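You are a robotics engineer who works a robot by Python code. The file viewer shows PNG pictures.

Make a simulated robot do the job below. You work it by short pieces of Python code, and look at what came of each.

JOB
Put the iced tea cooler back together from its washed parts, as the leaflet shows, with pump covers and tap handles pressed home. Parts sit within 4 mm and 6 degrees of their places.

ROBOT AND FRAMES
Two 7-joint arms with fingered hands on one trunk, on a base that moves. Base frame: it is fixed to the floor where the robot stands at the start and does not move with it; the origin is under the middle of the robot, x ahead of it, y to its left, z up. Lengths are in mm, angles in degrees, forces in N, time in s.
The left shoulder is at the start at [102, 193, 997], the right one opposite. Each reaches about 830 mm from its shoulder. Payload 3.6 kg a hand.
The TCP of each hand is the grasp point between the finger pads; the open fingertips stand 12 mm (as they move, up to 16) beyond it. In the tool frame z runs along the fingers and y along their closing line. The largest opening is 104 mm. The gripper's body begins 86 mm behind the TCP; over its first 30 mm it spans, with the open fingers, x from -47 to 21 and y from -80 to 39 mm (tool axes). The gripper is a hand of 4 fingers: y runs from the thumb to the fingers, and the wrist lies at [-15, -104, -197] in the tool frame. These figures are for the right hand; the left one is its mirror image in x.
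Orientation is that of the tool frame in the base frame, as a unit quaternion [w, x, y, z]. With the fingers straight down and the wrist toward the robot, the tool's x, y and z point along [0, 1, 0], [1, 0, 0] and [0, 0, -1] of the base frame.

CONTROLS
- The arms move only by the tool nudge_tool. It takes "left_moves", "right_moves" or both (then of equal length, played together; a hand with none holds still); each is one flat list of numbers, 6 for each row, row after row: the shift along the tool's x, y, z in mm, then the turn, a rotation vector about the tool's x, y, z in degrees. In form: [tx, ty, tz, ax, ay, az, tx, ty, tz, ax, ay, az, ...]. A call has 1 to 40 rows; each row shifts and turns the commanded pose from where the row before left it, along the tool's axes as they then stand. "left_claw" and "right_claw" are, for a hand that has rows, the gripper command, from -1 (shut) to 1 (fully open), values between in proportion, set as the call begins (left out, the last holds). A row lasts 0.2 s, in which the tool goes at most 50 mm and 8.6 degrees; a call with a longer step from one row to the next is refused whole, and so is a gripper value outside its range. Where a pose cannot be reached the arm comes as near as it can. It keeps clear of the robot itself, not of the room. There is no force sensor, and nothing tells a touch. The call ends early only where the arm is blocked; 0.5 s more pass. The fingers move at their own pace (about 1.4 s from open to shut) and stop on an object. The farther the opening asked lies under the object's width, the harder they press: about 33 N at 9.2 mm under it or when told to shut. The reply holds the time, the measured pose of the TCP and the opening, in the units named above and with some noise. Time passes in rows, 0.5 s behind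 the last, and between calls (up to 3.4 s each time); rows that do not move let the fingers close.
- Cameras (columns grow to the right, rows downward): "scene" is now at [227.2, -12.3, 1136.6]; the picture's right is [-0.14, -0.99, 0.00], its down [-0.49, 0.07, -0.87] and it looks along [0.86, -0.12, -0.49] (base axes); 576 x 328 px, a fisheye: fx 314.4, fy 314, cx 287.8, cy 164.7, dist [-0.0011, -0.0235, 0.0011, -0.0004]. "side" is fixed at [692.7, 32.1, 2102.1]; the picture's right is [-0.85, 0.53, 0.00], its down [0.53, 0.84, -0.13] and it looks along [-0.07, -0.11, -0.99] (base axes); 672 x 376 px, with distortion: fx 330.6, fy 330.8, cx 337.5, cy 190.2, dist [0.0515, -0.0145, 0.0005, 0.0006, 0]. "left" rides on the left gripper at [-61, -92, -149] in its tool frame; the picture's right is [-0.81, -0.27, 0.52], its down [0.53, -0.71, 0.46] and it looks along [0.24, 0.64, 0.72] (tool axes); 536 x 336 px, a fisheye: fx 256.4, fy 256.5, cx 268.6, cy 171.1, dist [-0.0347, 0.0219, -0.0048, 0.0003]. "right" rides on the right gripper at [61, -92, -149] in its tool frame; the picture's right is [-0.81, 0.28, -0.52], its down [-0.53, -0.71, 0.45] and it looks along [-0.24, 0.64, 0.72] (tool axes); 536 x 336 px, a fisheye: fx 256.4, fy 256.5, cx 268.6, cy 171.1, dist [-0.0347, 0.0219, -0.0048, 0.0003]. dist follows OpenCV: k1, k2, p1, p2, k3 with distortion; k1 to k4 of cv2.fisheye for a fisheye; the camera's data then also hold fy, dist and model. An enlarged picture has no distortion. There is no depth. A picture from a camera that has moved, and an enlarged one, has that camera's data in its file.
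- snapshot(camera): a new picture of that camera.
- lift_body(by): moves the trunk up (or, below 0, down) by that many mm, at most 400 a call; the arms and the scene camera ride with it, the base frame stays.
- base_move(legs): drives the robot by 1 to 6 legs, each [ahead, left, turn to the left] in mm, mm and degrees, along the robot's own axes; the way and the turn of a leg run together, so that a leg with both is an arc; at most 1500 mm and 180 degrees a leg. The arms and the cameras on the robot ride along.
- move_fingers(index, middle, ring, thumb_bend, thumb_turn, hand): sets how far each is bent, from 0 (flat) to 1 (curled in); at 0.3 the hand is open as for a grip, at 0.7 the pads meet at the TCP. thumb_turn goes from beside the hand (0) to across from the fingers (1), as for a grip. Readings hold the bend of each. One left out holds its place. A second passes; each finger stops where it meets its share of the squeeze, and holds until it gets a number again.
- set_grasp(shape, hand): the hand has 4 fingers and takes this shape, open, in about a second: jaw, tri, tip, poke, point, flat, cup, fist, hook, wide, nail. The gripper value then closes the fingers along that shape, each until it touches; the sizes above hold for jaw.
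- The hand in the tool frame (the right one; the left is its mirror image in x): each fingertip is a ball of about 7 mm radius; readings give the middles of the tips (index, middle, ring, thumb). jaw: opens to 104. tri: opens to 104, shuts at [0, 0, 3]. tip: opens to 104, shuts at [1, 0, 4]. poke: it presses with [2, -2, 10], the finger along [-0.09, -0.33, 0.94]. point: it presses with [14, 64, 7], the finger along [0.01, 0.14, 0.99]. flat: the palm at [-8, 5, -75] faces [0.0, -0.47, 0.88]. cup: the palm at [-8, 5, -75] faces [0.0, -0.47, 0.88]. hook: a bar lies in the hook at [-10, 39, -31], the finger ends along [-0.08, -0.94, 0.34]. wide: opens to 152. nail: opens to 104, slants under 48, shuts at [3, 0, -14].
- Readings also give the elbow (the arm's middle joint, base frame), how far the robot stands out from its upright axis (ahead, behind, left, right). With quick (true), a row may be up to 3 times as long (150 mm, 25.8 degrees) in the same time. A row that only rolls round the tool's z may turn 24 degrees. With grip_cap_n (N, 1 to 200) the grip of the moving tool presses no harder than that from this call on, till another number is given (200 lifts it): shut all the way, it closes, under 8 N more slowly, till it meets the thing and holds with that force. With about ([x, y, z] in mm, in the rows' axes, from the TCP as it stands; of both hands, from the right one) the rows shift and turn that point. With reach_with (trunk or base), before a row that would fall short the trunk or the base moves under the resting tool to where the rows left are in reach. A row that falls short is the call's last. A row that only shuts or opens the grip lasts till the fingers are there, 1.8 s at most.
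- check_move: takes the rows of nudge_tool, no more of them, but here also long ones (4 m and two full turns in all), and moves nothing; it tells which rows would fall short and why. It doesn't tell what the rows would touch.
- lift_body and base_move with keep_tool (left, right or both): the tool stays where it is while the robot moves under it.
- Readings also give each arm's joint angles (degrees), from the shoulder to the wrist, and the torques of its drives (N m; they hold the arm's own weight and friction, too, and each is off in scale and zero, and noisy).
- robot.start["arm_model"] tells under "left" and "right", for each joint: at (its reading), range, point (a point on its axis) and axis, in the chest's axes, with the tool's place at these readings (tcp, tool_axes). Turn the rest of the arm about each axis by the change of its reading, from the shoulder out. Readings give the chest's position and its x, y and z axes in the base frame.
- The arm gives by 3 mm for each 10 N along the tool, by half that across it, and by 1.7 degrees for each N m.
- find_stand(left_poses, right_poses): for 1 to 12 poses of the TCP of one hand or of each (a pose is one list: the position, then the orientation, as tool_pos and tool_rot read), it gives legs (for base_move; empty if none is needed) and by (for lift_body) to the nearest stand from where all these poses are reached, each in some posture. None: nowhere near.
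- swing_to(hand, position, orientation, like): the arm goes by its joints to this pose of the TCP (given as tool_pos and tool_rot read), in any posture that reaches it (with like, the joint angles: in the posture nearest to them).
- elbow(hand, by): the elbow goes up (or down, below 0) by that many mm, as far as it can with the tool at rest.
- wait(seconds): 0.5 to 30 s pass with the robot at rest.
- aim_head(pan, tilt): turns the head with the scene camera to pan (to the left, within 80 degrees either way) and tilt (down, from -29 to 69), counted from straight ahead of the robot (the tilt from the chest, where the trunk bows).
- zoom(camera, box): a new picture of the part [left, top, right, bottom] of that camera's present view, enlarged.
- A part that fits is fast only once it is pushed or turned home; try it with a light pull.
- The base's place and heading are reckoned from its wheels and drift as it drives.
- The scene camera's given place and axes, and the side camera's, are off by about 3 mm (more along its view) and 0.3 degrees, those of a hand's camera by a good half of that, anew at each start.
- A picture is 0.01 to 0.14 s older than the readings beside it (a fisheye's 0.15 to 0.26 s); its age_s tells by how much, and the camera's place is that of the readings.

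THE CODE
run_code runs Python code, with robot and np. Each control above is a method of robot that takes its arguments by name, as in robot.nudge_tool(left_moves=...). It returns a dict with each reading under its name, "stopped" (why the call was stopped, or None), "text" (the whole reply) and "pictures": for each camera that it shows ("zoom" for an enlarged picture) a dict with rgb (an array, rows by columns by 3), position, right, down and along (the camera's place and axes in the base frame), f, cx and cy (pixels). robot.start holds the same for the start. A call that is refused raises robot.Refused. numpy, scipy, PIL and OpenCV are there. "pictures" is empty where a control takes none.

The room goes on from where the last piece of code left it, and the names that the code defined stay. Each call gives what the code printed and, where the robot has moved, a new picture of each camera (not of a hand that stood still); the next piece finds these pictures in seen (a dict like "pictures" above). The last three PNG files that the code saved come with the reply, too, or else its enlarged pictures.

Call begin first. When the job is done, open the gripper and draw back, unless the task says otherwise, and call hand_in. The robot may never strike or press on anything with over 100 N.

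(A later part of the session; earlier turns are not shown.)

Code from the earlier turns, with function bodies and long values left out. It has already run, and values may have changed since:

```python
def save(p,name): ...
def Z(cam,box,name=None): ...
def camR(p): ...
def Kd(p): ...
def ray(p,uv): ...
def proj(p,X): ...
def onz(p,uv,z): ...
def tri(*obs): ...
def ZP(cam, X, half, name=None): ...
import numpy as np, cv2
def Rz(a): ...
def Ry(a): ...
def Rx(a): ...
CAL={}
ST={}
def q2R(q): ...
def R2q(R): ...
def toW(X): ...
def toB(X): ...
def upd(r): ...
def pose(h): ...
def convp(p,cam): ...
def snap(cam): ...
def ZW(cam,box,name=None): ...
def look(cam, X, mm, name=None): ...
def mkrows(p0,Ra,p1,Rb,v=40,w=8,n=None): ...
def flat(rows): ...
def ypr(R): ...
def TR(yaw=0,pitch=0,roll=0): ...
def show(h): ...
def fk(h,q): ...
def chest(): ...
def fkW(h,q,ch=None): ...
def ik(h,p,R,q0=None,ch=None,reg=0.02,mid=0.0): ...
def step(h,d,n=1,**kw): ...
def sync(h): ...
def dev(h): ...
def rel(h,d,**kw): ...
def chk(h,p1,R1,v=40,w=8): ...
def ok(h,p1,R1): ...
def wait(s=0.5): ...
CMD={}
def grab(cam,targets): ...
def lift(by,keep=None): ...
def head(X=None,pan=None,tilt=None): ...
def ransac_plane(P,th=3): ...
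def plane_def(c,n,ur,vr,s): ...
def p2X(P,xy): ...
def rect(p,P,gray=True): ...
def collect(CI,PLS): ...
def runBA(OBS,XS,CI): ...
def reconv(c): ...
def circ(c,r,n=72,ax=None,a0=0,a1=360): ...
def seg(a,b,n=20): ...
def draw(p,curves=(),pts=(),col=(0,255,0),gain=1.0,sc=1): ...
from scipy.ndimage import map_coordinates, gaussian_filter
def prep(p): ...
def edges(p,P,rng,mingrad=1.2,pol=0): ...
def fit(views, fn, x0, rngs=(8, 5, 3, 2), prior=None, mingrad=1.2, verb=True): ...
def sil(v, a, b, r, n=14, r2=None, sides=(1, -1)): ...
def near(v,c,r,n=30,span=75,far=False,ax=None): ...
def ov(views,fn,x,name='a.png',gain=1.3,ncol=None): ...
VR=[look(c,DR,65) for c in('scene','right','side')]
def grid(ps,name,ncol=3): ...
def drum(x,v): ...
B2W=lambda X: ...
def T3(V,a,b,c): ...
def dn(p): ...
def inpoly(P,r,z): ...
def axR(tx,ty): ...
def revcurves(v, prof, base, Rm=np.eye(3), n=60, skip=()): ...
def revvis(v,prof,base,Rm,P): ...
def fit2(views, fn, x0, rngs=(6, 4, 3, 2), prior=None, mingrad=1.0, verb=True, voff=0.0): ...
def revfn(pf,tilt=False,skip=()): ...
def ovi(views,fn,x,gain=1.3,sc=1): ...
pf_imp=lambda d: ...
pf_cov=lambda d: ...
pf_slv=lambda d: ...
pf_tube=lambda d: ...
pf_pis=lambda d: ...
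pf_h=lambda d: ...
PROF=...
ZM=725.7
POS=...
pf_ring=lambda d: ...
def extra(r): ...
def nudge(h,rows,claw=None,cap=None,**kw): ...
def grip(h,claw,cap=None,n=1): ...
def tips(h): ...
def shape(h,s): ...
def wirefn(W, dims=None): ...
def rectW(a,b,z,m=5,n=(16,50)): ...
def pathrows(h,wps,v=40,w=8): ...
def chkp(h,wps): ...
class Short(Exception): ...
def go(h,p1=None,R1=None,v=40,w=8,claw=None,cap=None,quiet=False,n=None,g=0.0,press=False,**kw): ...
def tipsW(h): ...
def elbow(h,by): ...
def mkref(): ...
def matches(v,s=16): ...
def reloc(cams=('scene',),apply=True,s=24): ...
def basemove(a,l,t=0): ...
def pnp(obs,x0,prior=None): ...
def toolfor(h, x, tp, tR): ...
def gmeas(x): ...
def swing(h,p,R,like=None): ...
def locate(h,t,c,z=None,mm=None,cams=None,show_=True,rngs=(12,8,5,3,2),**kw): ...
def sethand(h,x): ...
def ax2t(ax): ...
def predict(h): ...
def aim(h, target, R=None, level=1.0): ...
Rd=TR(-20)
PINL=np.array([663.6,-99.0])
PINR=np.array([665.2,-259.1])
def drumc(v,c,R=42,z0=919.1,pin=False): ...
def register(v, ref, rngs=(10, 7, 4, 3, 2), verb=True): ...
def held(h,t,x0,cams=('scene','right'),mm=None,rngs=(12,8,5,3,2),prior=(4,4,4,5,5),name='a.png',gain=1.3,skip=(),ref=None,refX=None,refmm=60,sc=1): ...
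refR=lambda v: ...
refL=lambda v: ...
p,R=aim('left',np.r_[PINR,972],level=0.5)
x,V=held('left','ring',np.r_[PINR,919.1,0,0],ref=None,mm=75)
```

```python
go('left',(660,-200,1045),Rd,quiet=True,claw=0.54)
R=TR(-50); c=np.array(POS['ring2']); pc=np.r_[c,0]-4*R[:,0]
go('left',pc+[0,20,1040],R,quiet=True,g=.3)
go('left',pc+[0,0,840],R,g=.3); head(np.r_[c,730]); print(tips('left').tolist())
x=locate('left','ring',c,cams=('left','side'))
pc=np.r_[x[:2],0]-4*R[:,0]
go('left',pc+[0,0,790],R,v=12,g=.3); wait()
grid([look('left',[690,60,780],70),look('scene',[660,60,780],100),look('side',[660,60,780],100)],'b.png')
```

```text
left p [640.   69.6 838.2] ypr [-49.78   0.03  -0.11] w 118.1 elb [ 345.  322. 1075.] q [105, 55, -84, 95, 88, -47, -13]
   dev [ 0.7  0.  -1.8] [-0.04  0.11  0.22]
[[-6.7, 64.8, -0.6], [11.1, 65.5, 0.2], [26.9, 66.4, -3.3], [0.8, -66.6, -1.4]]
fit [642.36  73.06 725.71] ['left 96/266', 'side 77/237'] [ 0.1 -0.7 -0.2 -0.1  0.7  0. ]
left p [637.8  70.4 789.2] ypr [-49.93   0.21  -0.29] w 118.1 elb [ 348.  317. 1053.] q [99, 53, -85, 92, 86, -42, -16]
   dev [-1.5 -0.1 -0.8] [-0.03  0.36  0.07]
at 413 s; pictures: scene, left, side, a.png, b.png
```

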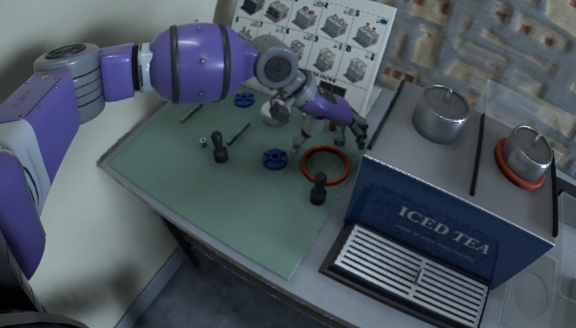

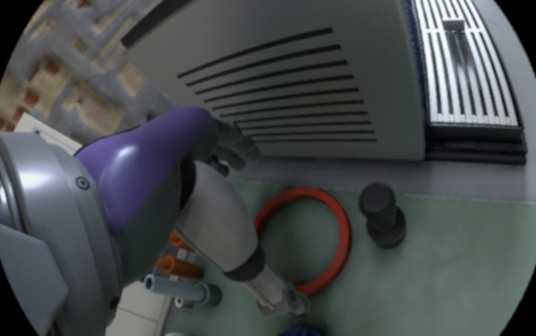

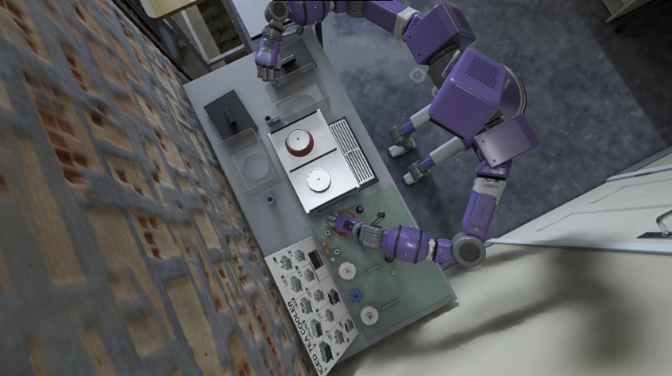

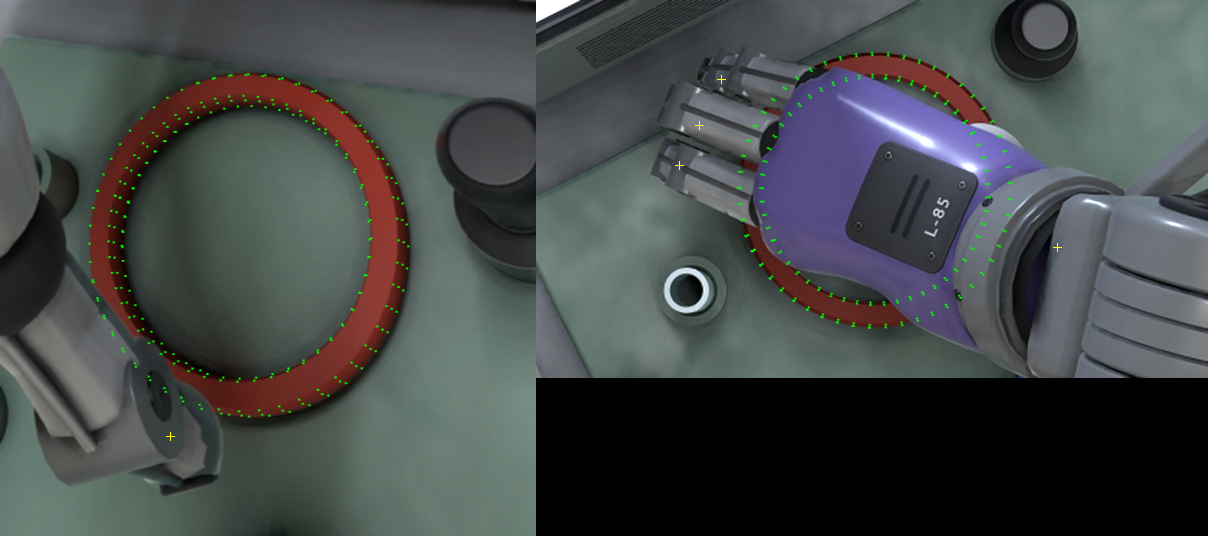

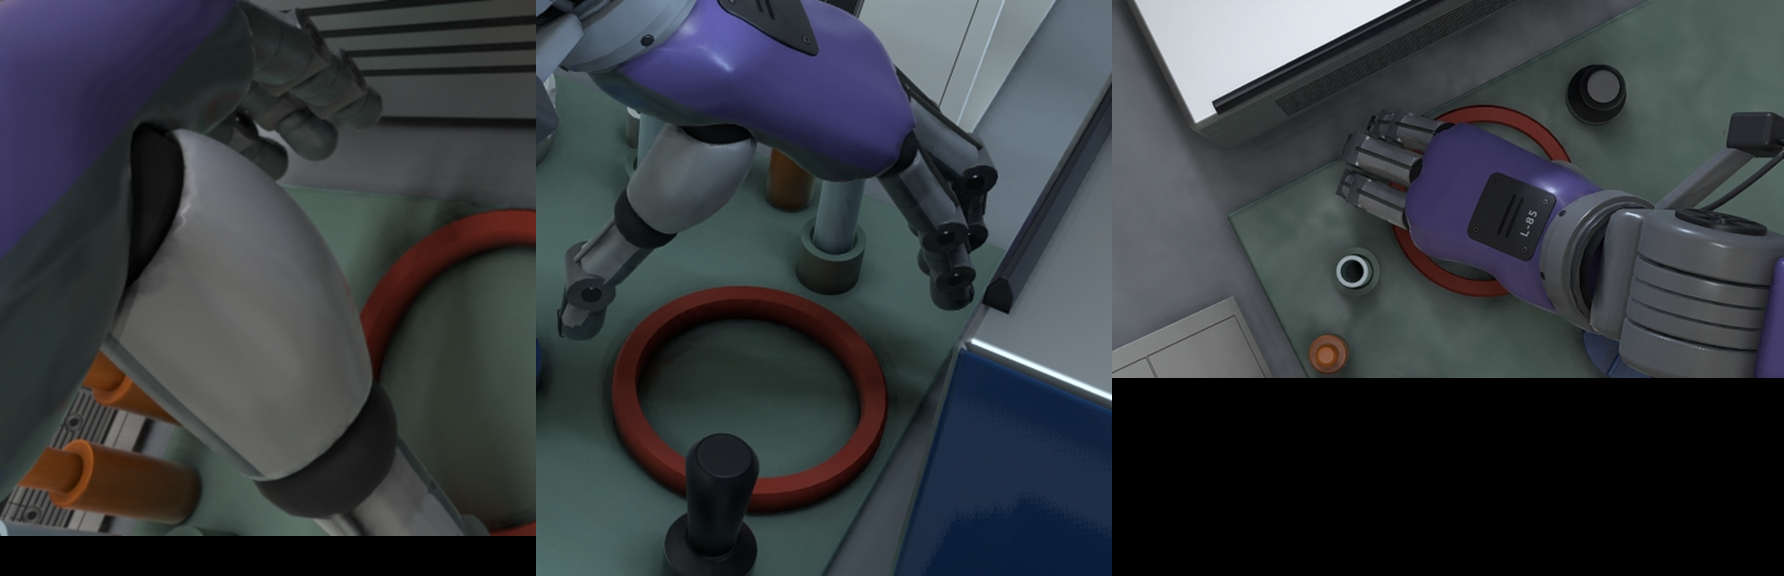

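```python
R=TR(-50,-1)
go('left',pc+[0,0,755],R,v=10,g=.3,quiet=True)
go('left',pc+[0,0,736],R,v=5); print(tips('left').tolist())
grip('left',0.15,cap=10); grip('left',0.15,n=3); print(ST['left_gripper_width'],tips('left').tolist(),dev('left'))
rel('left',(0,0,15),v=3); wait(); print(ST['left_gripper_width'],tips('left').tolist())
x,V=held('left','ring',np.r_[x[:2],ZM+14,0,0],cams=('scene','left'),name='b.png'); sethand('left',x)
assert x[2]>735 and ST['left_gripper_width']>95
go('left',pc+[0,0,850],v=15,quiet=True)
go('left',pc+[0,10,1025],v=30,quiet=True)
Rd=TR(-10)
go('left',np.r_[PINL,1025],Rd,v=30,g=.3)
go('left',*aim('left',np.r_[PINL,982]),v=10)
head(np.r_[PINL,980])
x,V=held('left','ring',predict('left'),ref=refL,refX=np.r_[PINL,940]); sethand('left',x)
```

```text
left p [637.9  69.8 736.2] ypr [-49.89  -0.9    0.2 ] w 118.1 elb [ 351.  305. 1029.] q [94, 51, -87, 87, 87, -35, -20]
   dev [-1.4 -0.7  0.2] [ 0.2  -0.09  0.11]
[[-6.7, 64.8, -0.6], [11.1, 65.5, 0.2], [26.9, 66.4, -3.3], [0.8, -66.6, -1.4]]
97.4 [[-6.8, 54.8, 4.2], [10.9, 57.7, 4.5], [27.2, 51.6, -0.6], [0.0, -57.3, 1.6]] (array([-1.03, -0.73,  0.7 ]), array([ 0.06, -0.03,  0.07]))
left p [639.9  70.5 751. ] ypr [-49.89  -0.98   0.06] w 96.4 elb [ 353.  310. 1037.] q [96, 52, -86, 88, 87, -36, -19]
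   dev [0.6 0.  0. ] [ 0.05 -0.03  0.11]
96.4 [[-5.1, 54.3, 3.6], [11.6, 56.7, 3.9], [27.2, 51.6, -0.6], [0.7, -56.7, 2.8]]
fit [643.91  74.47 739.96   0.49  -0.  ] ['scene 63/266', 'left 56/256'] [-0.   0.  -0.   0.1 -0.   0.1]
left p [ 663.7 -101.1 1024. ] ypr [-10.     0.23  -0.11] w 97.9 elb [ 440.  194. 1180.] q [129, 26, -85, 96, 66, -80, 62]
   dev [ 0.1 -2.1 -1. ] [-0.07  0.25 -0.  ]
left p [ 661.6 -104.   992.3] ypr [-10.07  -1.35  -0.3 ] w 96.2 elb [ 443.  193. 1159.] q [126, 26, -86, 99, 61, -77, 65]
   dev [-1.   1.  -0.8] [ 0.02  0.02 -0.07]
 reg scene [0.2 0.3 0.3] 41 / 72
 reg right [2.1 0.1 1. ] 35 / 72
fit [663.09 -98.49 980.65   0.84  -0.16] ['scene 71/264', 'right 82/255'] [ 0.  0.  0. -0. -0. -0.]
at 429 s; pictures: scene, left, side, b.png, a.png
```

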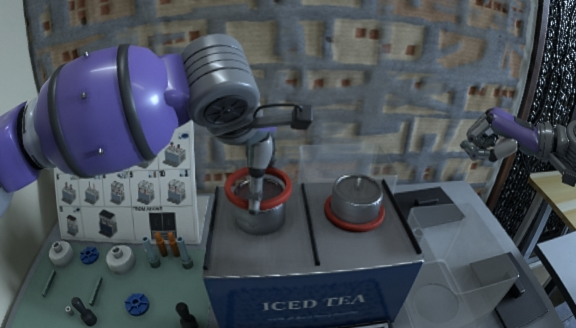

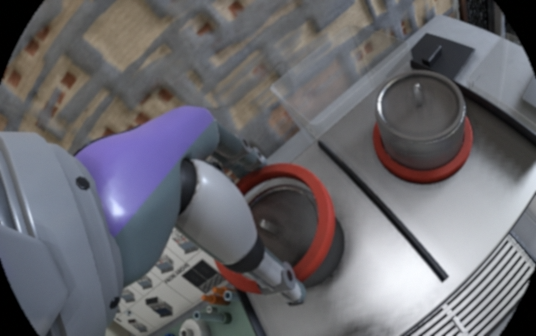

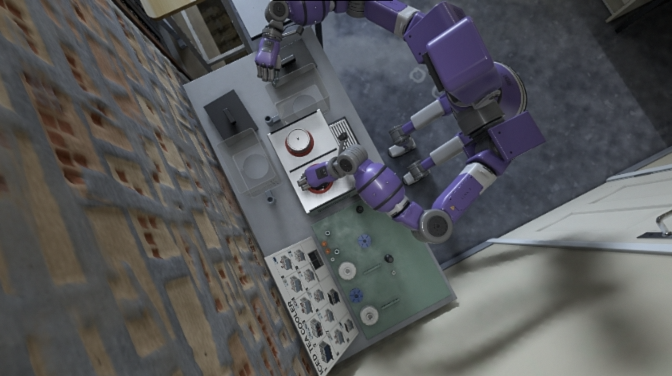

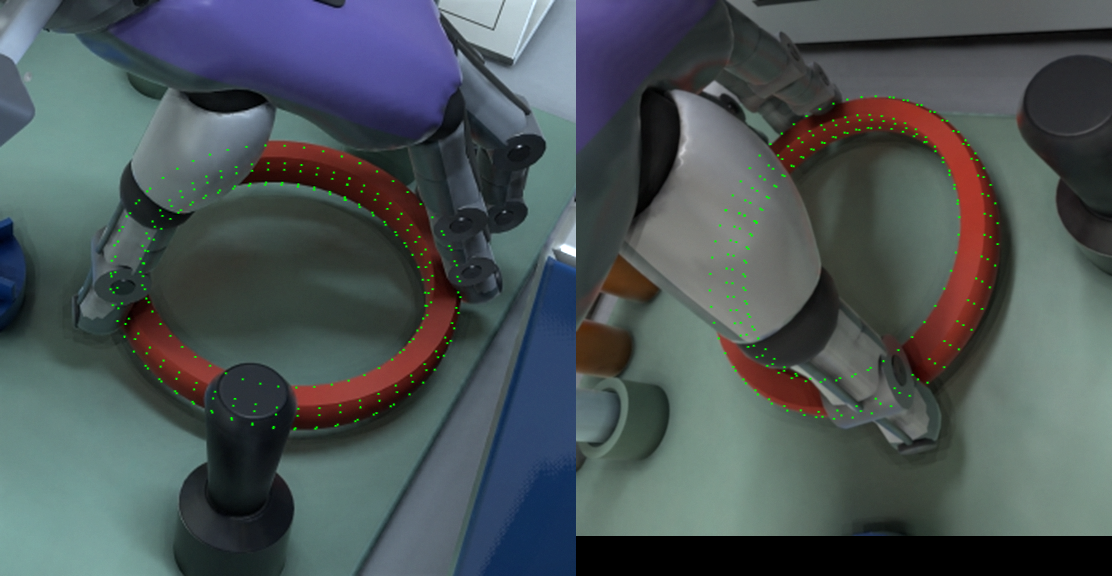

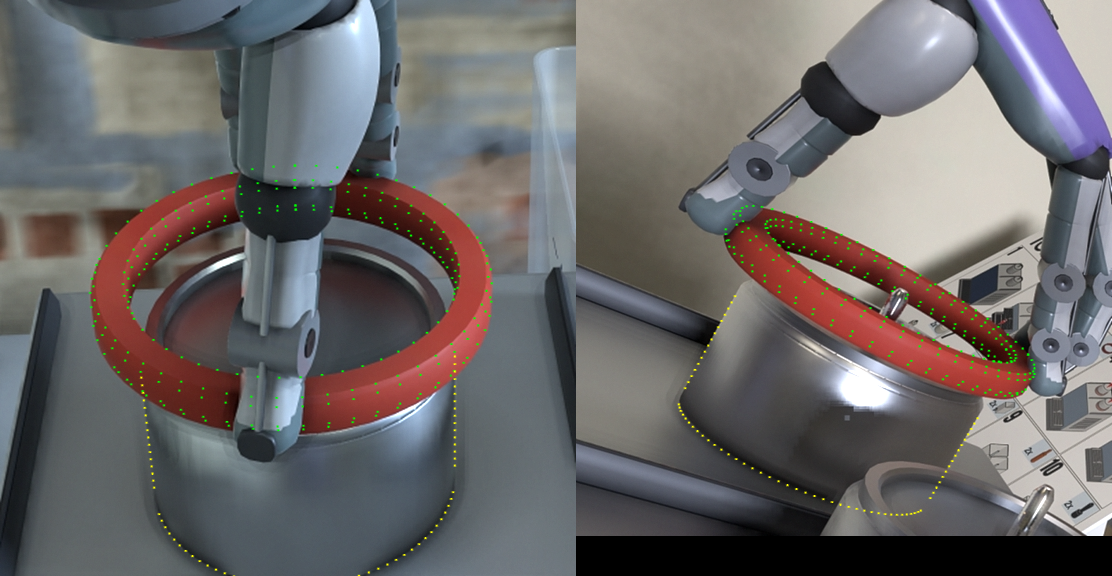

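```python
p,R=aim('left',np.r_[PINL,974],level=0.6); go('left',p,R,v=2,w=1,quiet=True); wait()
x,V=held('left','ring',predict('left'),ref=refL,refX=np.r_[PINL,940],name=None); sethand('left',x)
assert np.linalg.norm(x[:2]-PINL)<1.5
rel('left',np.r_[0.7*(PINL-x[:2]),-2],v=2,quiet=True)
rel('left',(0,0,-13),v=2,press=True); wait()
x,V=held('left','ring',predict('left'),ref=refL,refX=np.r_[PINL,940],name=None)
assert x[2]<962
grip('left',0.65,n=3); wait(1)
rel('left',(0,0,60),v=15); wait()
x,V=held('left','ring',np.r_[PINL,919.1,0,0],ref=None,mm=75)
```

```text
reg scene [0.1 0.1 0.3] 33 / 72
 reg right [2.1 0.1 1.1] 34 / 72
fit [663.07 -99.6  973.99   0.26   0.15] ['scene 68/264', 'right 90/255'] [ 0.   0.   0.  -0.1 -0.  -0.2]
left p [ 661.8 -105.7  970.1] ypr [-10.22  -1.49  -0.69] w 96.0 elb [ 445.  196. 1147.] q [123, 26, -87, 99, 58, -76, 66]
   dev [-1.6 -0.7 -1.4] [ 0.12 -0.14 -0.23]
 reg scene [0.2 0.3 0.2] 29 / 72
 reg right [2.1 0.1 1. ] 26 / 72
fit [663.29 -99.6  958.53   1.45  -0.05] ['scene 61/267', 'right 88/259'] [ 0.   0.   0.  -0.1 -0.  -0.1]
left p [ 664.5 -104.7 1030.9] ypr [-10.16  -1.47  -0.53] w 125.6 elb [ 440.  192. 1178.] q [130, 26, -85, 96, 66, -79, 62]
   dev [ 1.   0.2 -0.6] [ 0.28 -0.15 -0.16]
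fit [664.17 -99.27 919.53   0.49  -0.65] ['scene 62/267', 'right 36/264'] [ 0.   0.   0.  -0.1 -0.  -0.1]
at 438 s; pictures: scene, left, side, a.png
```

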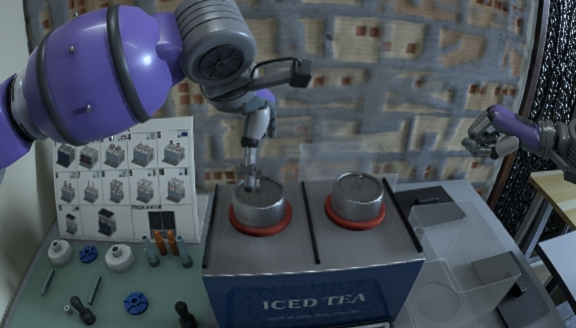

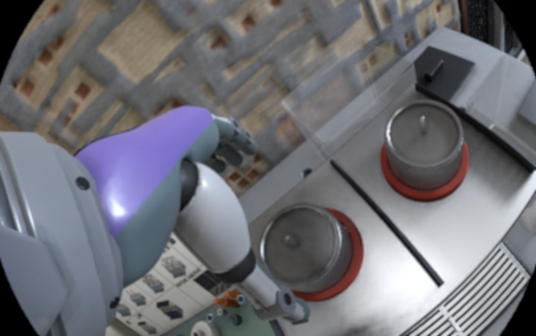

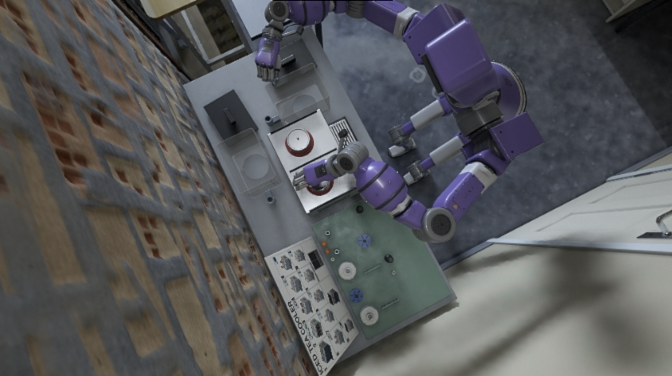

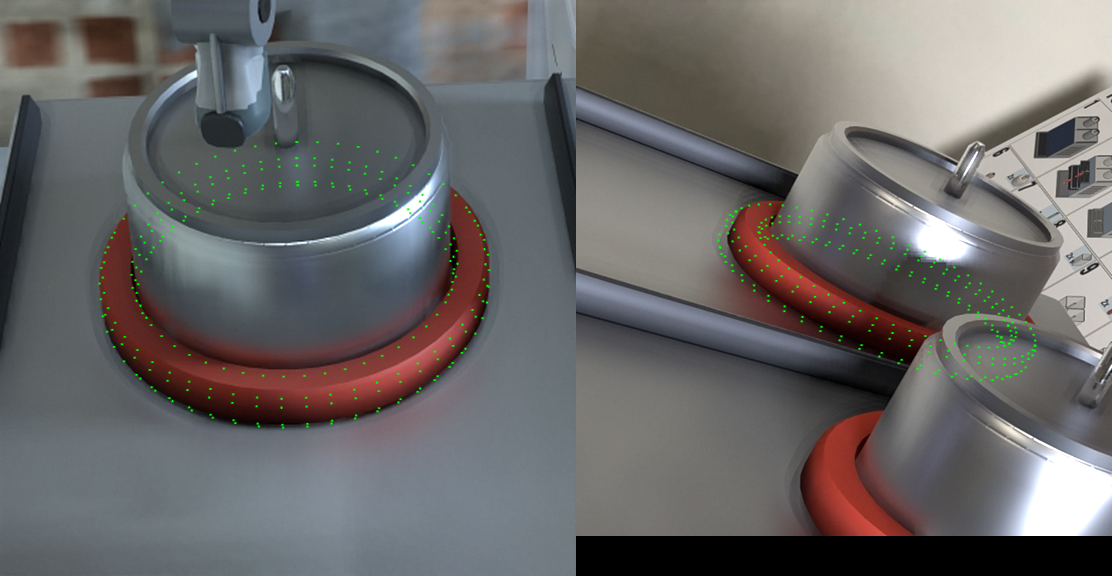

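```python
go('left',(620,150,1030),TR(0),quiet=True)
shape('left','tri'); grip('left',-0.45)
c=np.array(POS['slv1']); R=TR(5)
go('left',np.r_[c,850],R,g=.4,quiet=True)
go('left',np.r_[c,775],R,v=20,g=.3); head(np.r_[c,730]); print(tips('left').tolist())
x=locate('left','slv',c,mm=28)
```

```text
left p [ 621.9  154.4 1027.6] ypr [-0.22 -0.25 -0.07] w 125.6 elb [ 304.  356. 1154.] q [127, 66, -80, 112, 71, -77, 47]
   dev [ 1.9  4.4 -2.4] [-0.07 -0.25 -0.22]
left p [557.9 334.1 846.3] ypr [4.64 0.   0.  ] w 25.9 elb [ 178.  394. 1124.] q [103, 90, -89, 106, 65, -41, 33]
   dev [ 1.9  1.2 -3.7] [-0.   -0.   -0.36]
left p [557.9 334.5 774.5] ypr [ 4.64 -0.16  0.  ] w 25.9 elb [ 202.  391. 1108.] q [96, 85, -93, 101, 55, -31, 42]
   dev [ 1.9  1.6 -0.5] [ 0.02 -0.16 -0.36]
[[-9.1, 20.9, 3.8], [9.1, 21.4, 3.4], [25.0, -7.1, -55.6], [-0.4, -22.2, 3.6]]
fit [556.23 332.72 725.7 ] ['scene 150/212', 'left 100/217'] [-0.1  0.1 -0.1  1.6 -0.6  0.6]
at 449 s; pictures: scene, left, side, a.png
```

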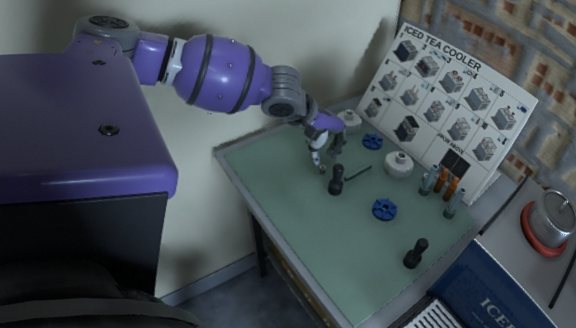

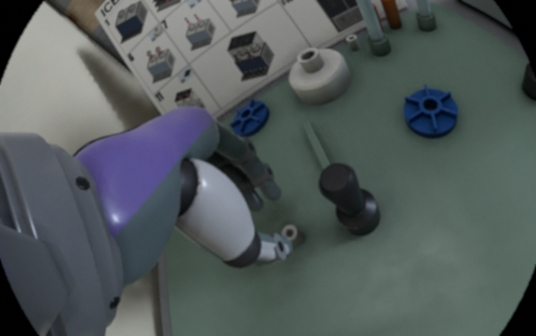

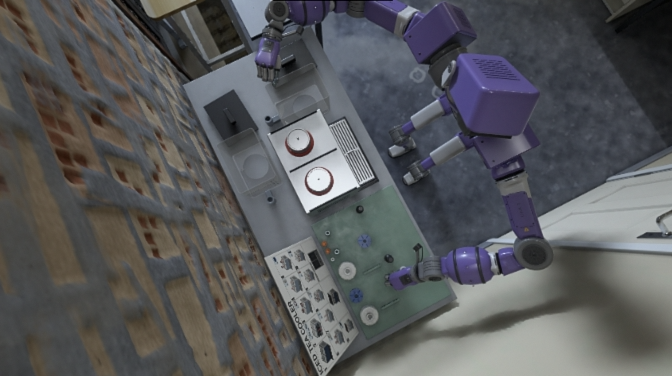

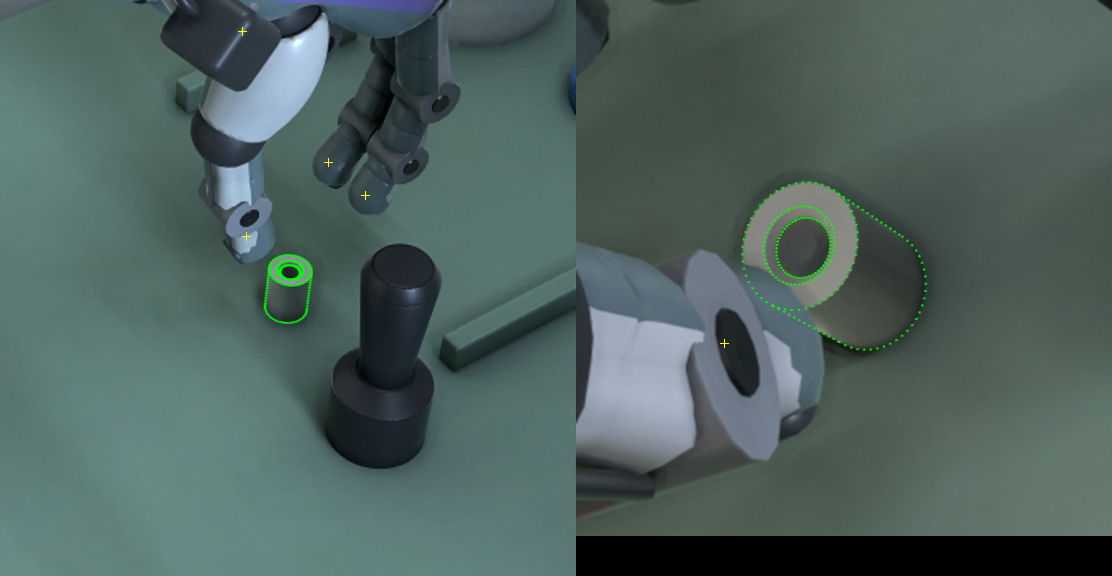

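```python
HE={'left':[],'right':[]}
def snap(cam):
    r=robot.snapshot(camera=cam); q=convp(r['pictures'][cam],cam)
    if cam in HE and cam+'_tool_pos' in r:
        Rt=q2R(r[cam+'_tool_rot']); d=Rt.T@(q['raw'][0]-np.array(r[cam+'_tool_pos']))
        if not HE[cam] or np.linalg.norm(HE[cam][-1]-d)>0.4: HE[cam].append(d)
    return q
def truetcp(h,v):
    nom=np.array([-61 if h=='left' else 61,-92,-149.]); he=(nom*6+np.sum(HE[h],0))/(6+len(HE[h])) if HE[h] else nom
    Rc=camR(v); return v['position']+v.get('sh',0)-Rc@CAL[h][0]-pose(h)[1]@he
def locate(h,t,c,z=None,mm=None,cams=None,show_=True,rngs=(12,8,5,3,2),fix=True,prior=(4,4,.1),name='a.png',**kw):
    z=ZM if z is None else z; H=max(p[1] for p in PROF[t]); Rr=max(p[0] for p in PROF[t]); X=np.r_[c[:2],z+H/2]; mm=mm or max(Rr,H/2)*1.25+8
    V=[look(cm,X,mm) for cm in (cams or('scene',h))]; f=revfn(PROF[t],skip=(0,1) if t=='tube' else ())
    x=fit2(V,f,np.r_[c[:2],z],rngs=rngs,prior=list(prior),voff=.8,**kw)
    if show_: grid([draw(dict(v,rgb=i),[],tipsW(h)) for v,i in zip(V,ovi(V,f,x,1.6))],name)
    for v in V:
        if v['cam']==h:
            e=truetcp(h,v)-CMD[h][0]; print(' true-cmd',e.round(1),'read-cmd',dev(h)[0].round(1))
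            if fix: CMD[h]=(CMD[h][0]+0.8*e*[1,1,.6],CMD[h][1])
    return x
x=locate('left','slv',x,mm=28,show_=False)
go('left',np.r_[x[:2],752],R,v=8); wait()
x=locate('left','slv',x,mm=28)
print(HE)
```

```text
fit [556.34 332.67 725.7 ] ['scene 150/212', 'left 19/217'] [-0.1  0.  -0.   0.8 -0.1  0.4]
 true-cmd [1.9 0.3 1.1] read-cmd [ 1.4  1.  -0.3]
left p [555.8 331.8 753.6] ypr [ 4.64 -0.16  0.  ] w 25.9 elb [ 208.  387. 1098.] q [93, 83, -94, 100, 50, -28, 46]
   dev [-0.6 -0.9  1.6] [ 0.02 -0.16 -0.36]
fit [556.42 332.74 725.7 ] ['scene 152/212', 'left 105/217'] [-0.   0.   0.   0.2 -0.2  0.1]
 true-cmd [ 0.4 -1.4  1.8] read-cmd [-0.6 -0.8  1.6]
{'left': [], 'right': []}
at 450 s; pictures: scene, left, side, a.png
```

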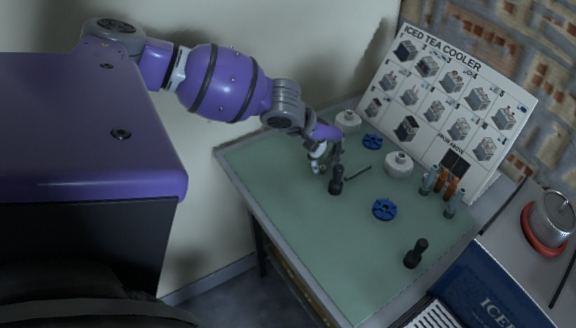

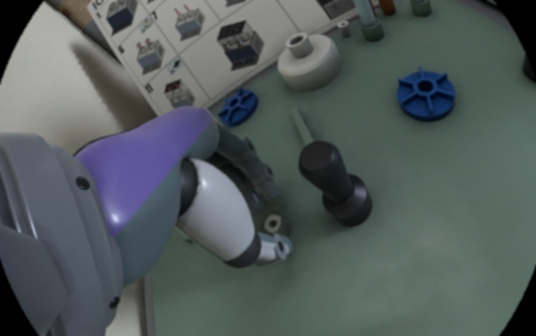

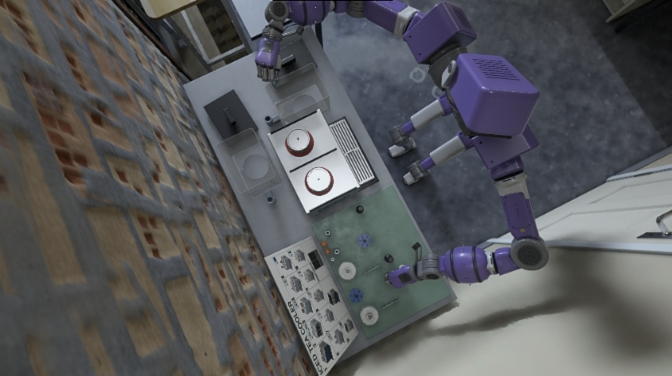

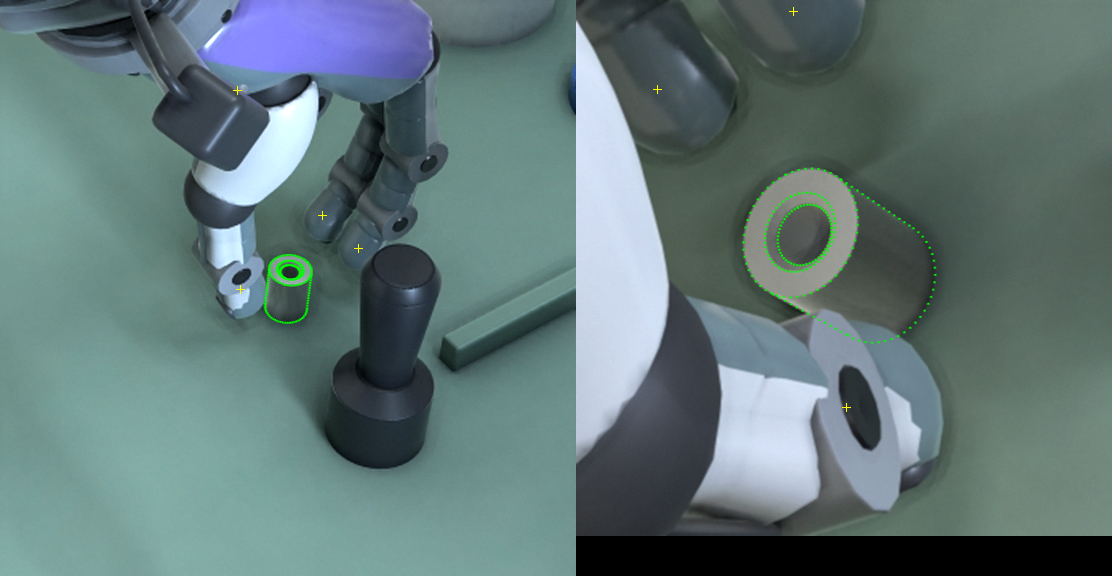

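```python
go('left',np.r_[x[:2],739.5]-1.0*R[:,1],R,v=4)
grip('left',-0.9,cap=7); grip('left',-0.9,n=3); print(ST['left_gripper_width'],tips('left').tolist())
rel('left',(0,0,15),v=4); wait(); print(ST['left_gripper_width'],tips('left').tolist())
x,V=held('left','slv',np.r_[x[:2],ZM+14.5,0,0],cams=('scene','left'),mm=25,prior=(3,3,3,8,8),gain=1.6); sethand('left',x)
```

```text
left p [554.2 333.5 739.7] ypr [5.13 0.   0.  ] w 25.9 elb [ 214.  387. 1096.] q [93, 82, -97, 98, 47, -26, 50]
   dev [-1.2  0.9  0.2] [-0.   -0.    0.13]
6.6 [[-8.7, 8.1, 4.2], [8.6, 8.9, 4.5], [25.3, -4.6, -65.0], [0.8, -12.1, 2.6]]
left p [554.7 334.4 755.1] ypr [5.13 0.   0.  ] w 6.0 elb [ 209.  389. 1105.] q [95, 83, -96, 99, 50, -28, 47]
   dev [-0.7  1.7  0.6] [-0.   -0.    0.13]
6.0 [[-9.2, 7.7, 4.3], [8.9, 9.4, 4.1], [24.6, -4.6, -64.5], [-0.2, -13.6, 2.7]]
fit [553.29 331.9  742.81   1.43   3.08] ['scene 100/210', 'left 3/218'] [ 0.  -0.  -0.  -0.3  0.3 -0. ]
at 455 s; pictures: scene, left, side, a.png
```

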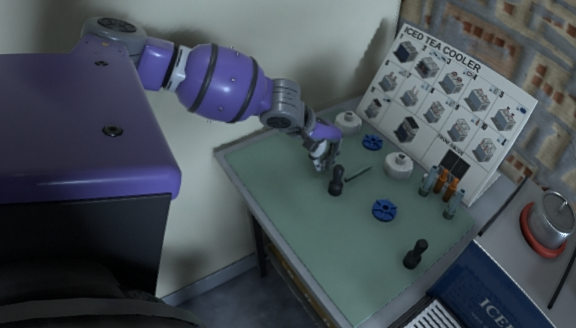

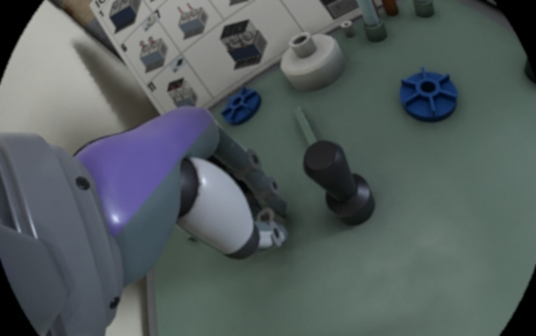

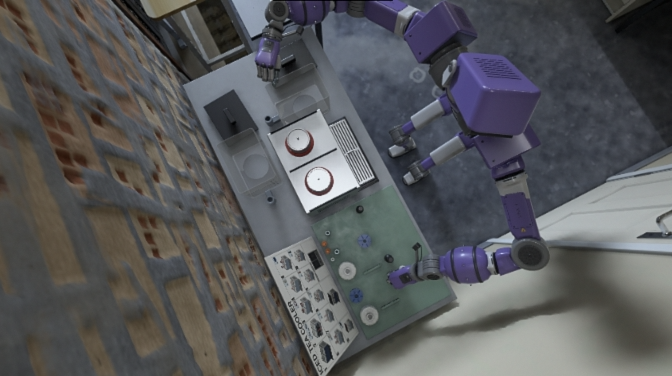

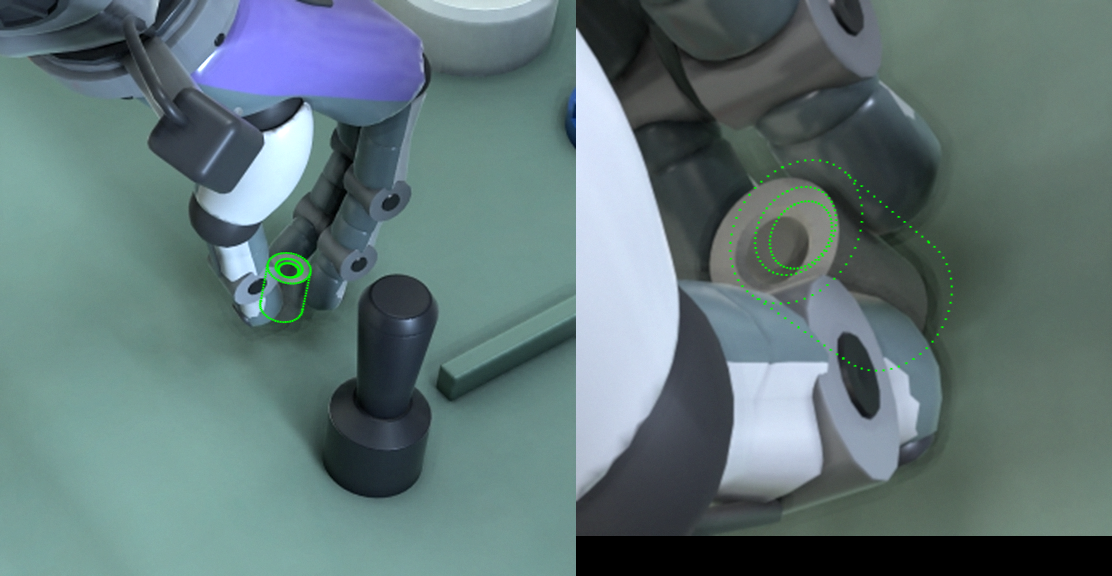

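```python
def gradim(v,s):
    k='g%d'%round(s*10)
    if k not in v:
        im=np.sqrt(v['rgb'].astype(np.float32)+4)
        v[k]=(gaussian_filter(im,(s,s,0),order=(0,1,0))*s,gaussian_filter(im,(s,s,0),order=(1,0,0))*s)
    return v[k]
def coarse(V,f,x0,rng,N=1200,seed=0,sig=(4,2)):
    rs=np.random.RandomState(seed); x0=np.array(x0,float); rng=np.array(rng,float); D=[]
    for v in V:
        C=f(x0,v,True); m=np.concatenate([c[1] if c[1] is not None else np.ones(len(c[0]),bool) for c in C])
        U=lambda x:[proj(v,c[0]) for c in f(x,v,False)]
        u0=U(x0); t=np.concatenate([np.gradient(u,axis=0) for u in u0]); L=np.linalg.norm(t,axis=1); t/=L[:,None]+1e-9; u0=np.concatenate(u0)
        J=np.stack([(np.concatenate(U(x0+np.eye(len(x0))[k]*.1))-u0)/.1 for k in range(len(x0))],-1)
        D.append((v,u0[m],J[m],np.c_[t[:,1],-t[:,0]][m],L[m]/L[m].sum()))
    def score(S,s):
        tot=0
        for v,u0,J,nn,w in D:
            gx,gy=gradim(v,s); u=np.round(u0[None]+np.einsum('pik,sk->spi',J,S)).astype(int); h,wd=gx.shape[:2]
            a=np.clip(u[...,0],0,wd-1);b=np.clip(u[...,1],0,h-1); g=np.linalg.norm(gx[b,a]*nn[None,:,0:1]+gy[b,a]*nn[None,:,1:2],axis=2)
            tot=tot+(np.minimum(g,0.5)*w).sum(1)
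        return tot*np.exp(-0.03*((S/rng)**2).sum(1))
    S=rs.uniform(-1,1,(N*3,len(x0)))*rng
    for it,(s,sp) in enumerate([(sig[0],.3),(sig[0],.15),(sig[1],.1),(sig[1],.05)]):
        sc=score(S,s); B=S[np.argsort(-sc)[:25]]; S=np.r_[B,np.repeat(B,N//25,0)+rs.normal(0,1,(N//25*25,len(x0)))*rng*sp]
    sc=score(S,sig[1]); return x0+S[sc.argmax()]
def held(h,t,x0,cams=('scene','right'),mm=None,rngs=(5,3,2),prior=(4,4,4,5,5),name='a.png',gain=1.3,skip=(),ref=None,refX=None,refmm=60,rng=(3,3,3,5,5),voff=.3):
    H=max(p[1] for p in PROF[t]); Rr=max(p[0] for p in PROF[t]); x0=np.array(x0,float); X=x0[:3]+[0,0,H/2]; mm=mm or max(Rr,H/2)*1.25+8
    V=[look(cm,X,mm) for cm in cams]; f=revfn(PROF[t],tilt=True,skip=skip); out=[]
    if ref is not None:
        for v in V:
            if v['cam']==h and refX is not None: continue
            vr=look(v['cam'],refX,refmm) if refX is not None else v
            d=register(vr,ref)
            if vr is not v: v['position']=v['position']-d
    x=coarse(V,f,x0,rng)
    x=fit2(V,f,x,rngs=rngs,prior=list(prior),voff=voff)
    if name:
        ims=ovi(V,f,x,gain)
        if ref is not None: ims=[draw(dict(v,rgb=i),[P for P,m in ref(v)],col=(255,255,0)) for v,i in zip(V,ims)]
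        grid(ims,name)
    return x,V
x,V=held('left','slv',np.r_[555.5,333,ZM+15,0,0],cams=('scene','left'),mm=25,gain=1.6,name='b.png',voff=.8); sethand('left',x)
go('left',(570,320,860),v=25,quiet=True)
go('left',(610,150,1030),TR(-10),v=40,quiet=True)
Rd=TR(-45)
go('left',np.r_[PINR,1030],Rd,v=40,g=.3)
go('left',*aim('left',np.r_[PINR,999],level=0),v=8)
head(np.r_[PINR,990])
V=[look(cm,np.r_[PINR,1000],28) for cm in('scene','right','left')]
f=revfn(PROF['slv'],tilt=True); grid(ovi(V,f,predict('left'),1.5),'a.png')
```

```text
fit [556.45 335.56 737.94   0.61   2.36] ['scene 121/209', 'left 63/217'] [-0.   0.   0.   0.3 -0.6 -0.2]
left p [ 665.4 -259.8 1027.9] ypr [-45.07  -0.08   0.22] w 6.0 elb [ 465.   72. 1157.] q [125, 3, -77, 70, 76, -69, 23]
   dev [ 0.2 -0.7 -2.1] [ 0.1  -0.21 -0.07]
left p [ 661.3 -261.6 1013.5] ypr [-45.07  -0.08   0.22] w 6.0 elb [ 466.   73. 1149.] q [124, 3, -78, 71, 74, -68, 24]
   dev [-1.  -1.4 -2.1] [ 0.07 -0.15 -0.05]
at 466 s; pictures: scene, left, side, b.png, a.png
```

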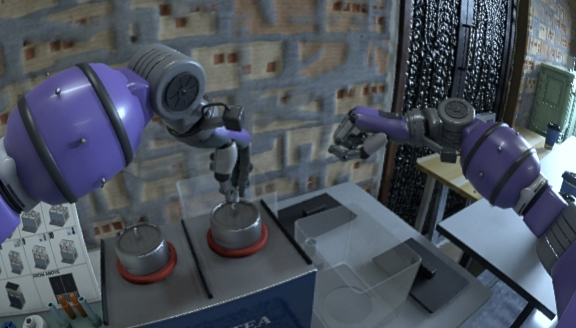

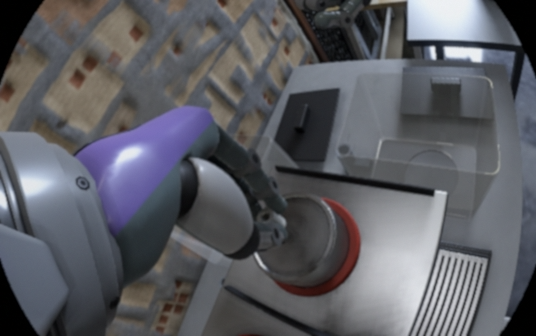

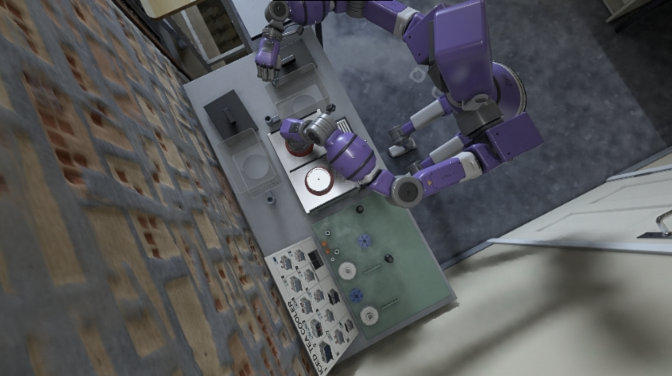

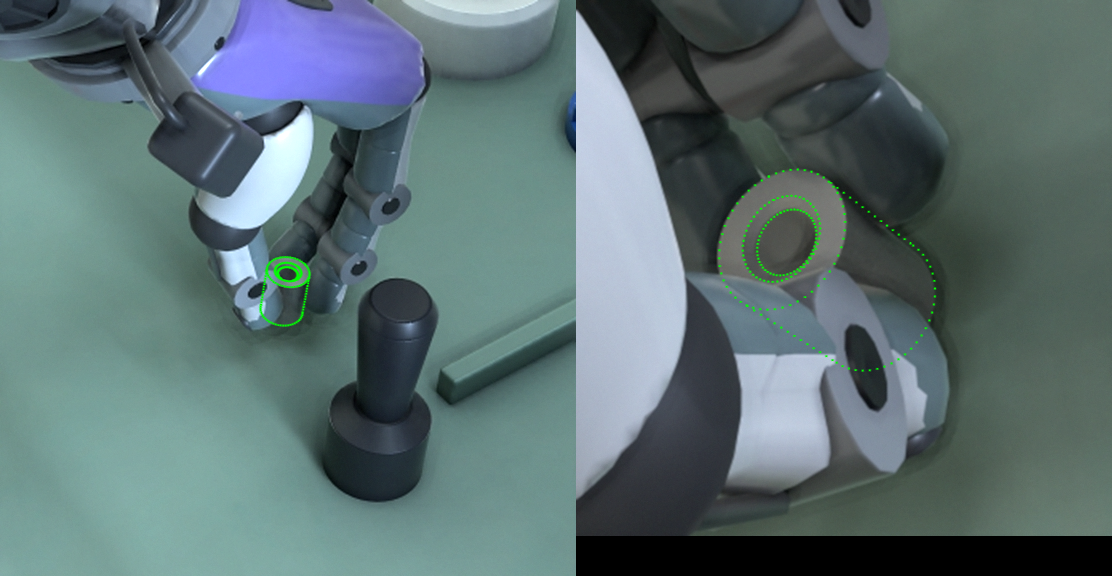

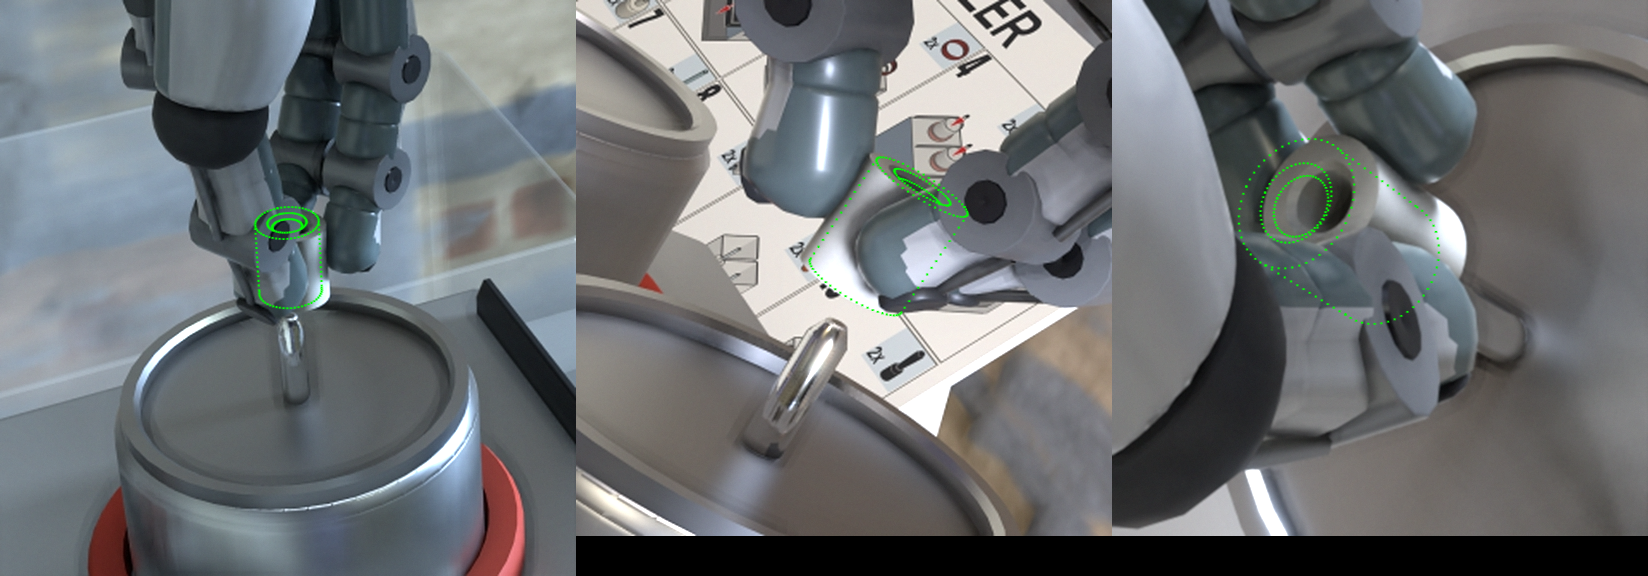

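```python
pf_top=lambda d:[(0,-5),(d[0],-5),(d[0],d[1]),(d[2],d[1]),(d[3],d[4]),(3,d[4]),(3,d[5]),(d[6],d[7]),(0,d[7])]
f=revfn(pf_top,skip=(1,6))
Vt=[VR[0],VR[1],VR[2]]
xt=fit2(Vt,f,[*PINR,968.5,40.2,3.7,36.8,35.5,0,20,1.3,23.8],rngs=(4,3,2),prior=[.1,.1,.05]+[1.5]*8,voff=1.0)
grid(ovi(Vt,f,xt,1.3),'b.png')
TOP=pf_top(xt[3:]); ftop=revfn(TOP,skip=(1,6))
def reftop(c): return lambda v:[(P[m],None) for P,m in ftop(np.r_[c,968.5],v,True) if m.sum()>3]
x,V=held('left','slv',predict('left')+[0,-1,0,0,0],cams=('scene','right','left'),mm=28,ref=reftop(PINR),gain=1.5)
```

```text
Traceback (most recent call last):
  File "code88", line 5, in <module>
    xt=fit2(Vt,f,[*PINR,968.5,40.2,3.7,36.8,35.5,0,20,1.3,23.8],rngs=(4,3,2),prior=[.1,.1,.05]+[1.5]*8,voff=1.0)
ValueError: operands could not be broadcast together with shapes (326,2) (298,2)
at 466 s; pictures: none, as the robot has not moved
```

```python
pf_top=lambda d:[(0,-1),(d[0],-1),(d[0],d[1]),(d[2],d[1]),(d[3],d[4]),(3,d[4]),(3,d[5]),(d[6],d[7]),(0,d[7])]
f=revfn(pf_top,skip=(1,6))
xt=fit2(Vt,f,[*PINR,968.5,40.2,3.7,36.8,35.5,0,20,1.3,23.8],rngs=(4,3,2),prior=[.1,.1,.05]+[1.5]*8,voff=1.0)
grid(ovi(Vt,f,xt,1.3),'b.png')
TOP=pf_top(xt[3:]); ftop=revfn(TOP,skip=(1,6))
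def reftop(c): return lambda v:[(P[m],None) for P,m in ftop(np.r_[c,968.5],v,True) if m.sum()>3]
x,V=held('left','slv',predict('left')+[0,-1,0,0,0],cams=('scene','right','left'),mm=28,ref=reftop(PINR),gain=1.5)
```

```text
fit [ 665.2  -259.09  968.5    39.96    4.76   36.83   35.65    0.56   20.      1.28   24.09] ['scene 179/250', 'right 78/262', 'side 199/262'] [-0.1 -0.1 -0.1 -0.   0.7 -0.2  0.5 -0.2  0.2]
 reg scene [ 0.4  0.6 -0.1] 143 / 251
 reg right [0.9 0.7 0.1] 60 / 245
 reg left [ 1.   0.4 -0.9] 36 / 258
fit [ 662.07 -260.76  999.23    1.5     2.26] ['scene 76/199', 'right 77/184', 'left 83/217'] [-0.  -0.  -0.  -0.1  0.1 -0.   0.3  0.2  0.2]
at 466 s; pictures: b.png, a.png
```

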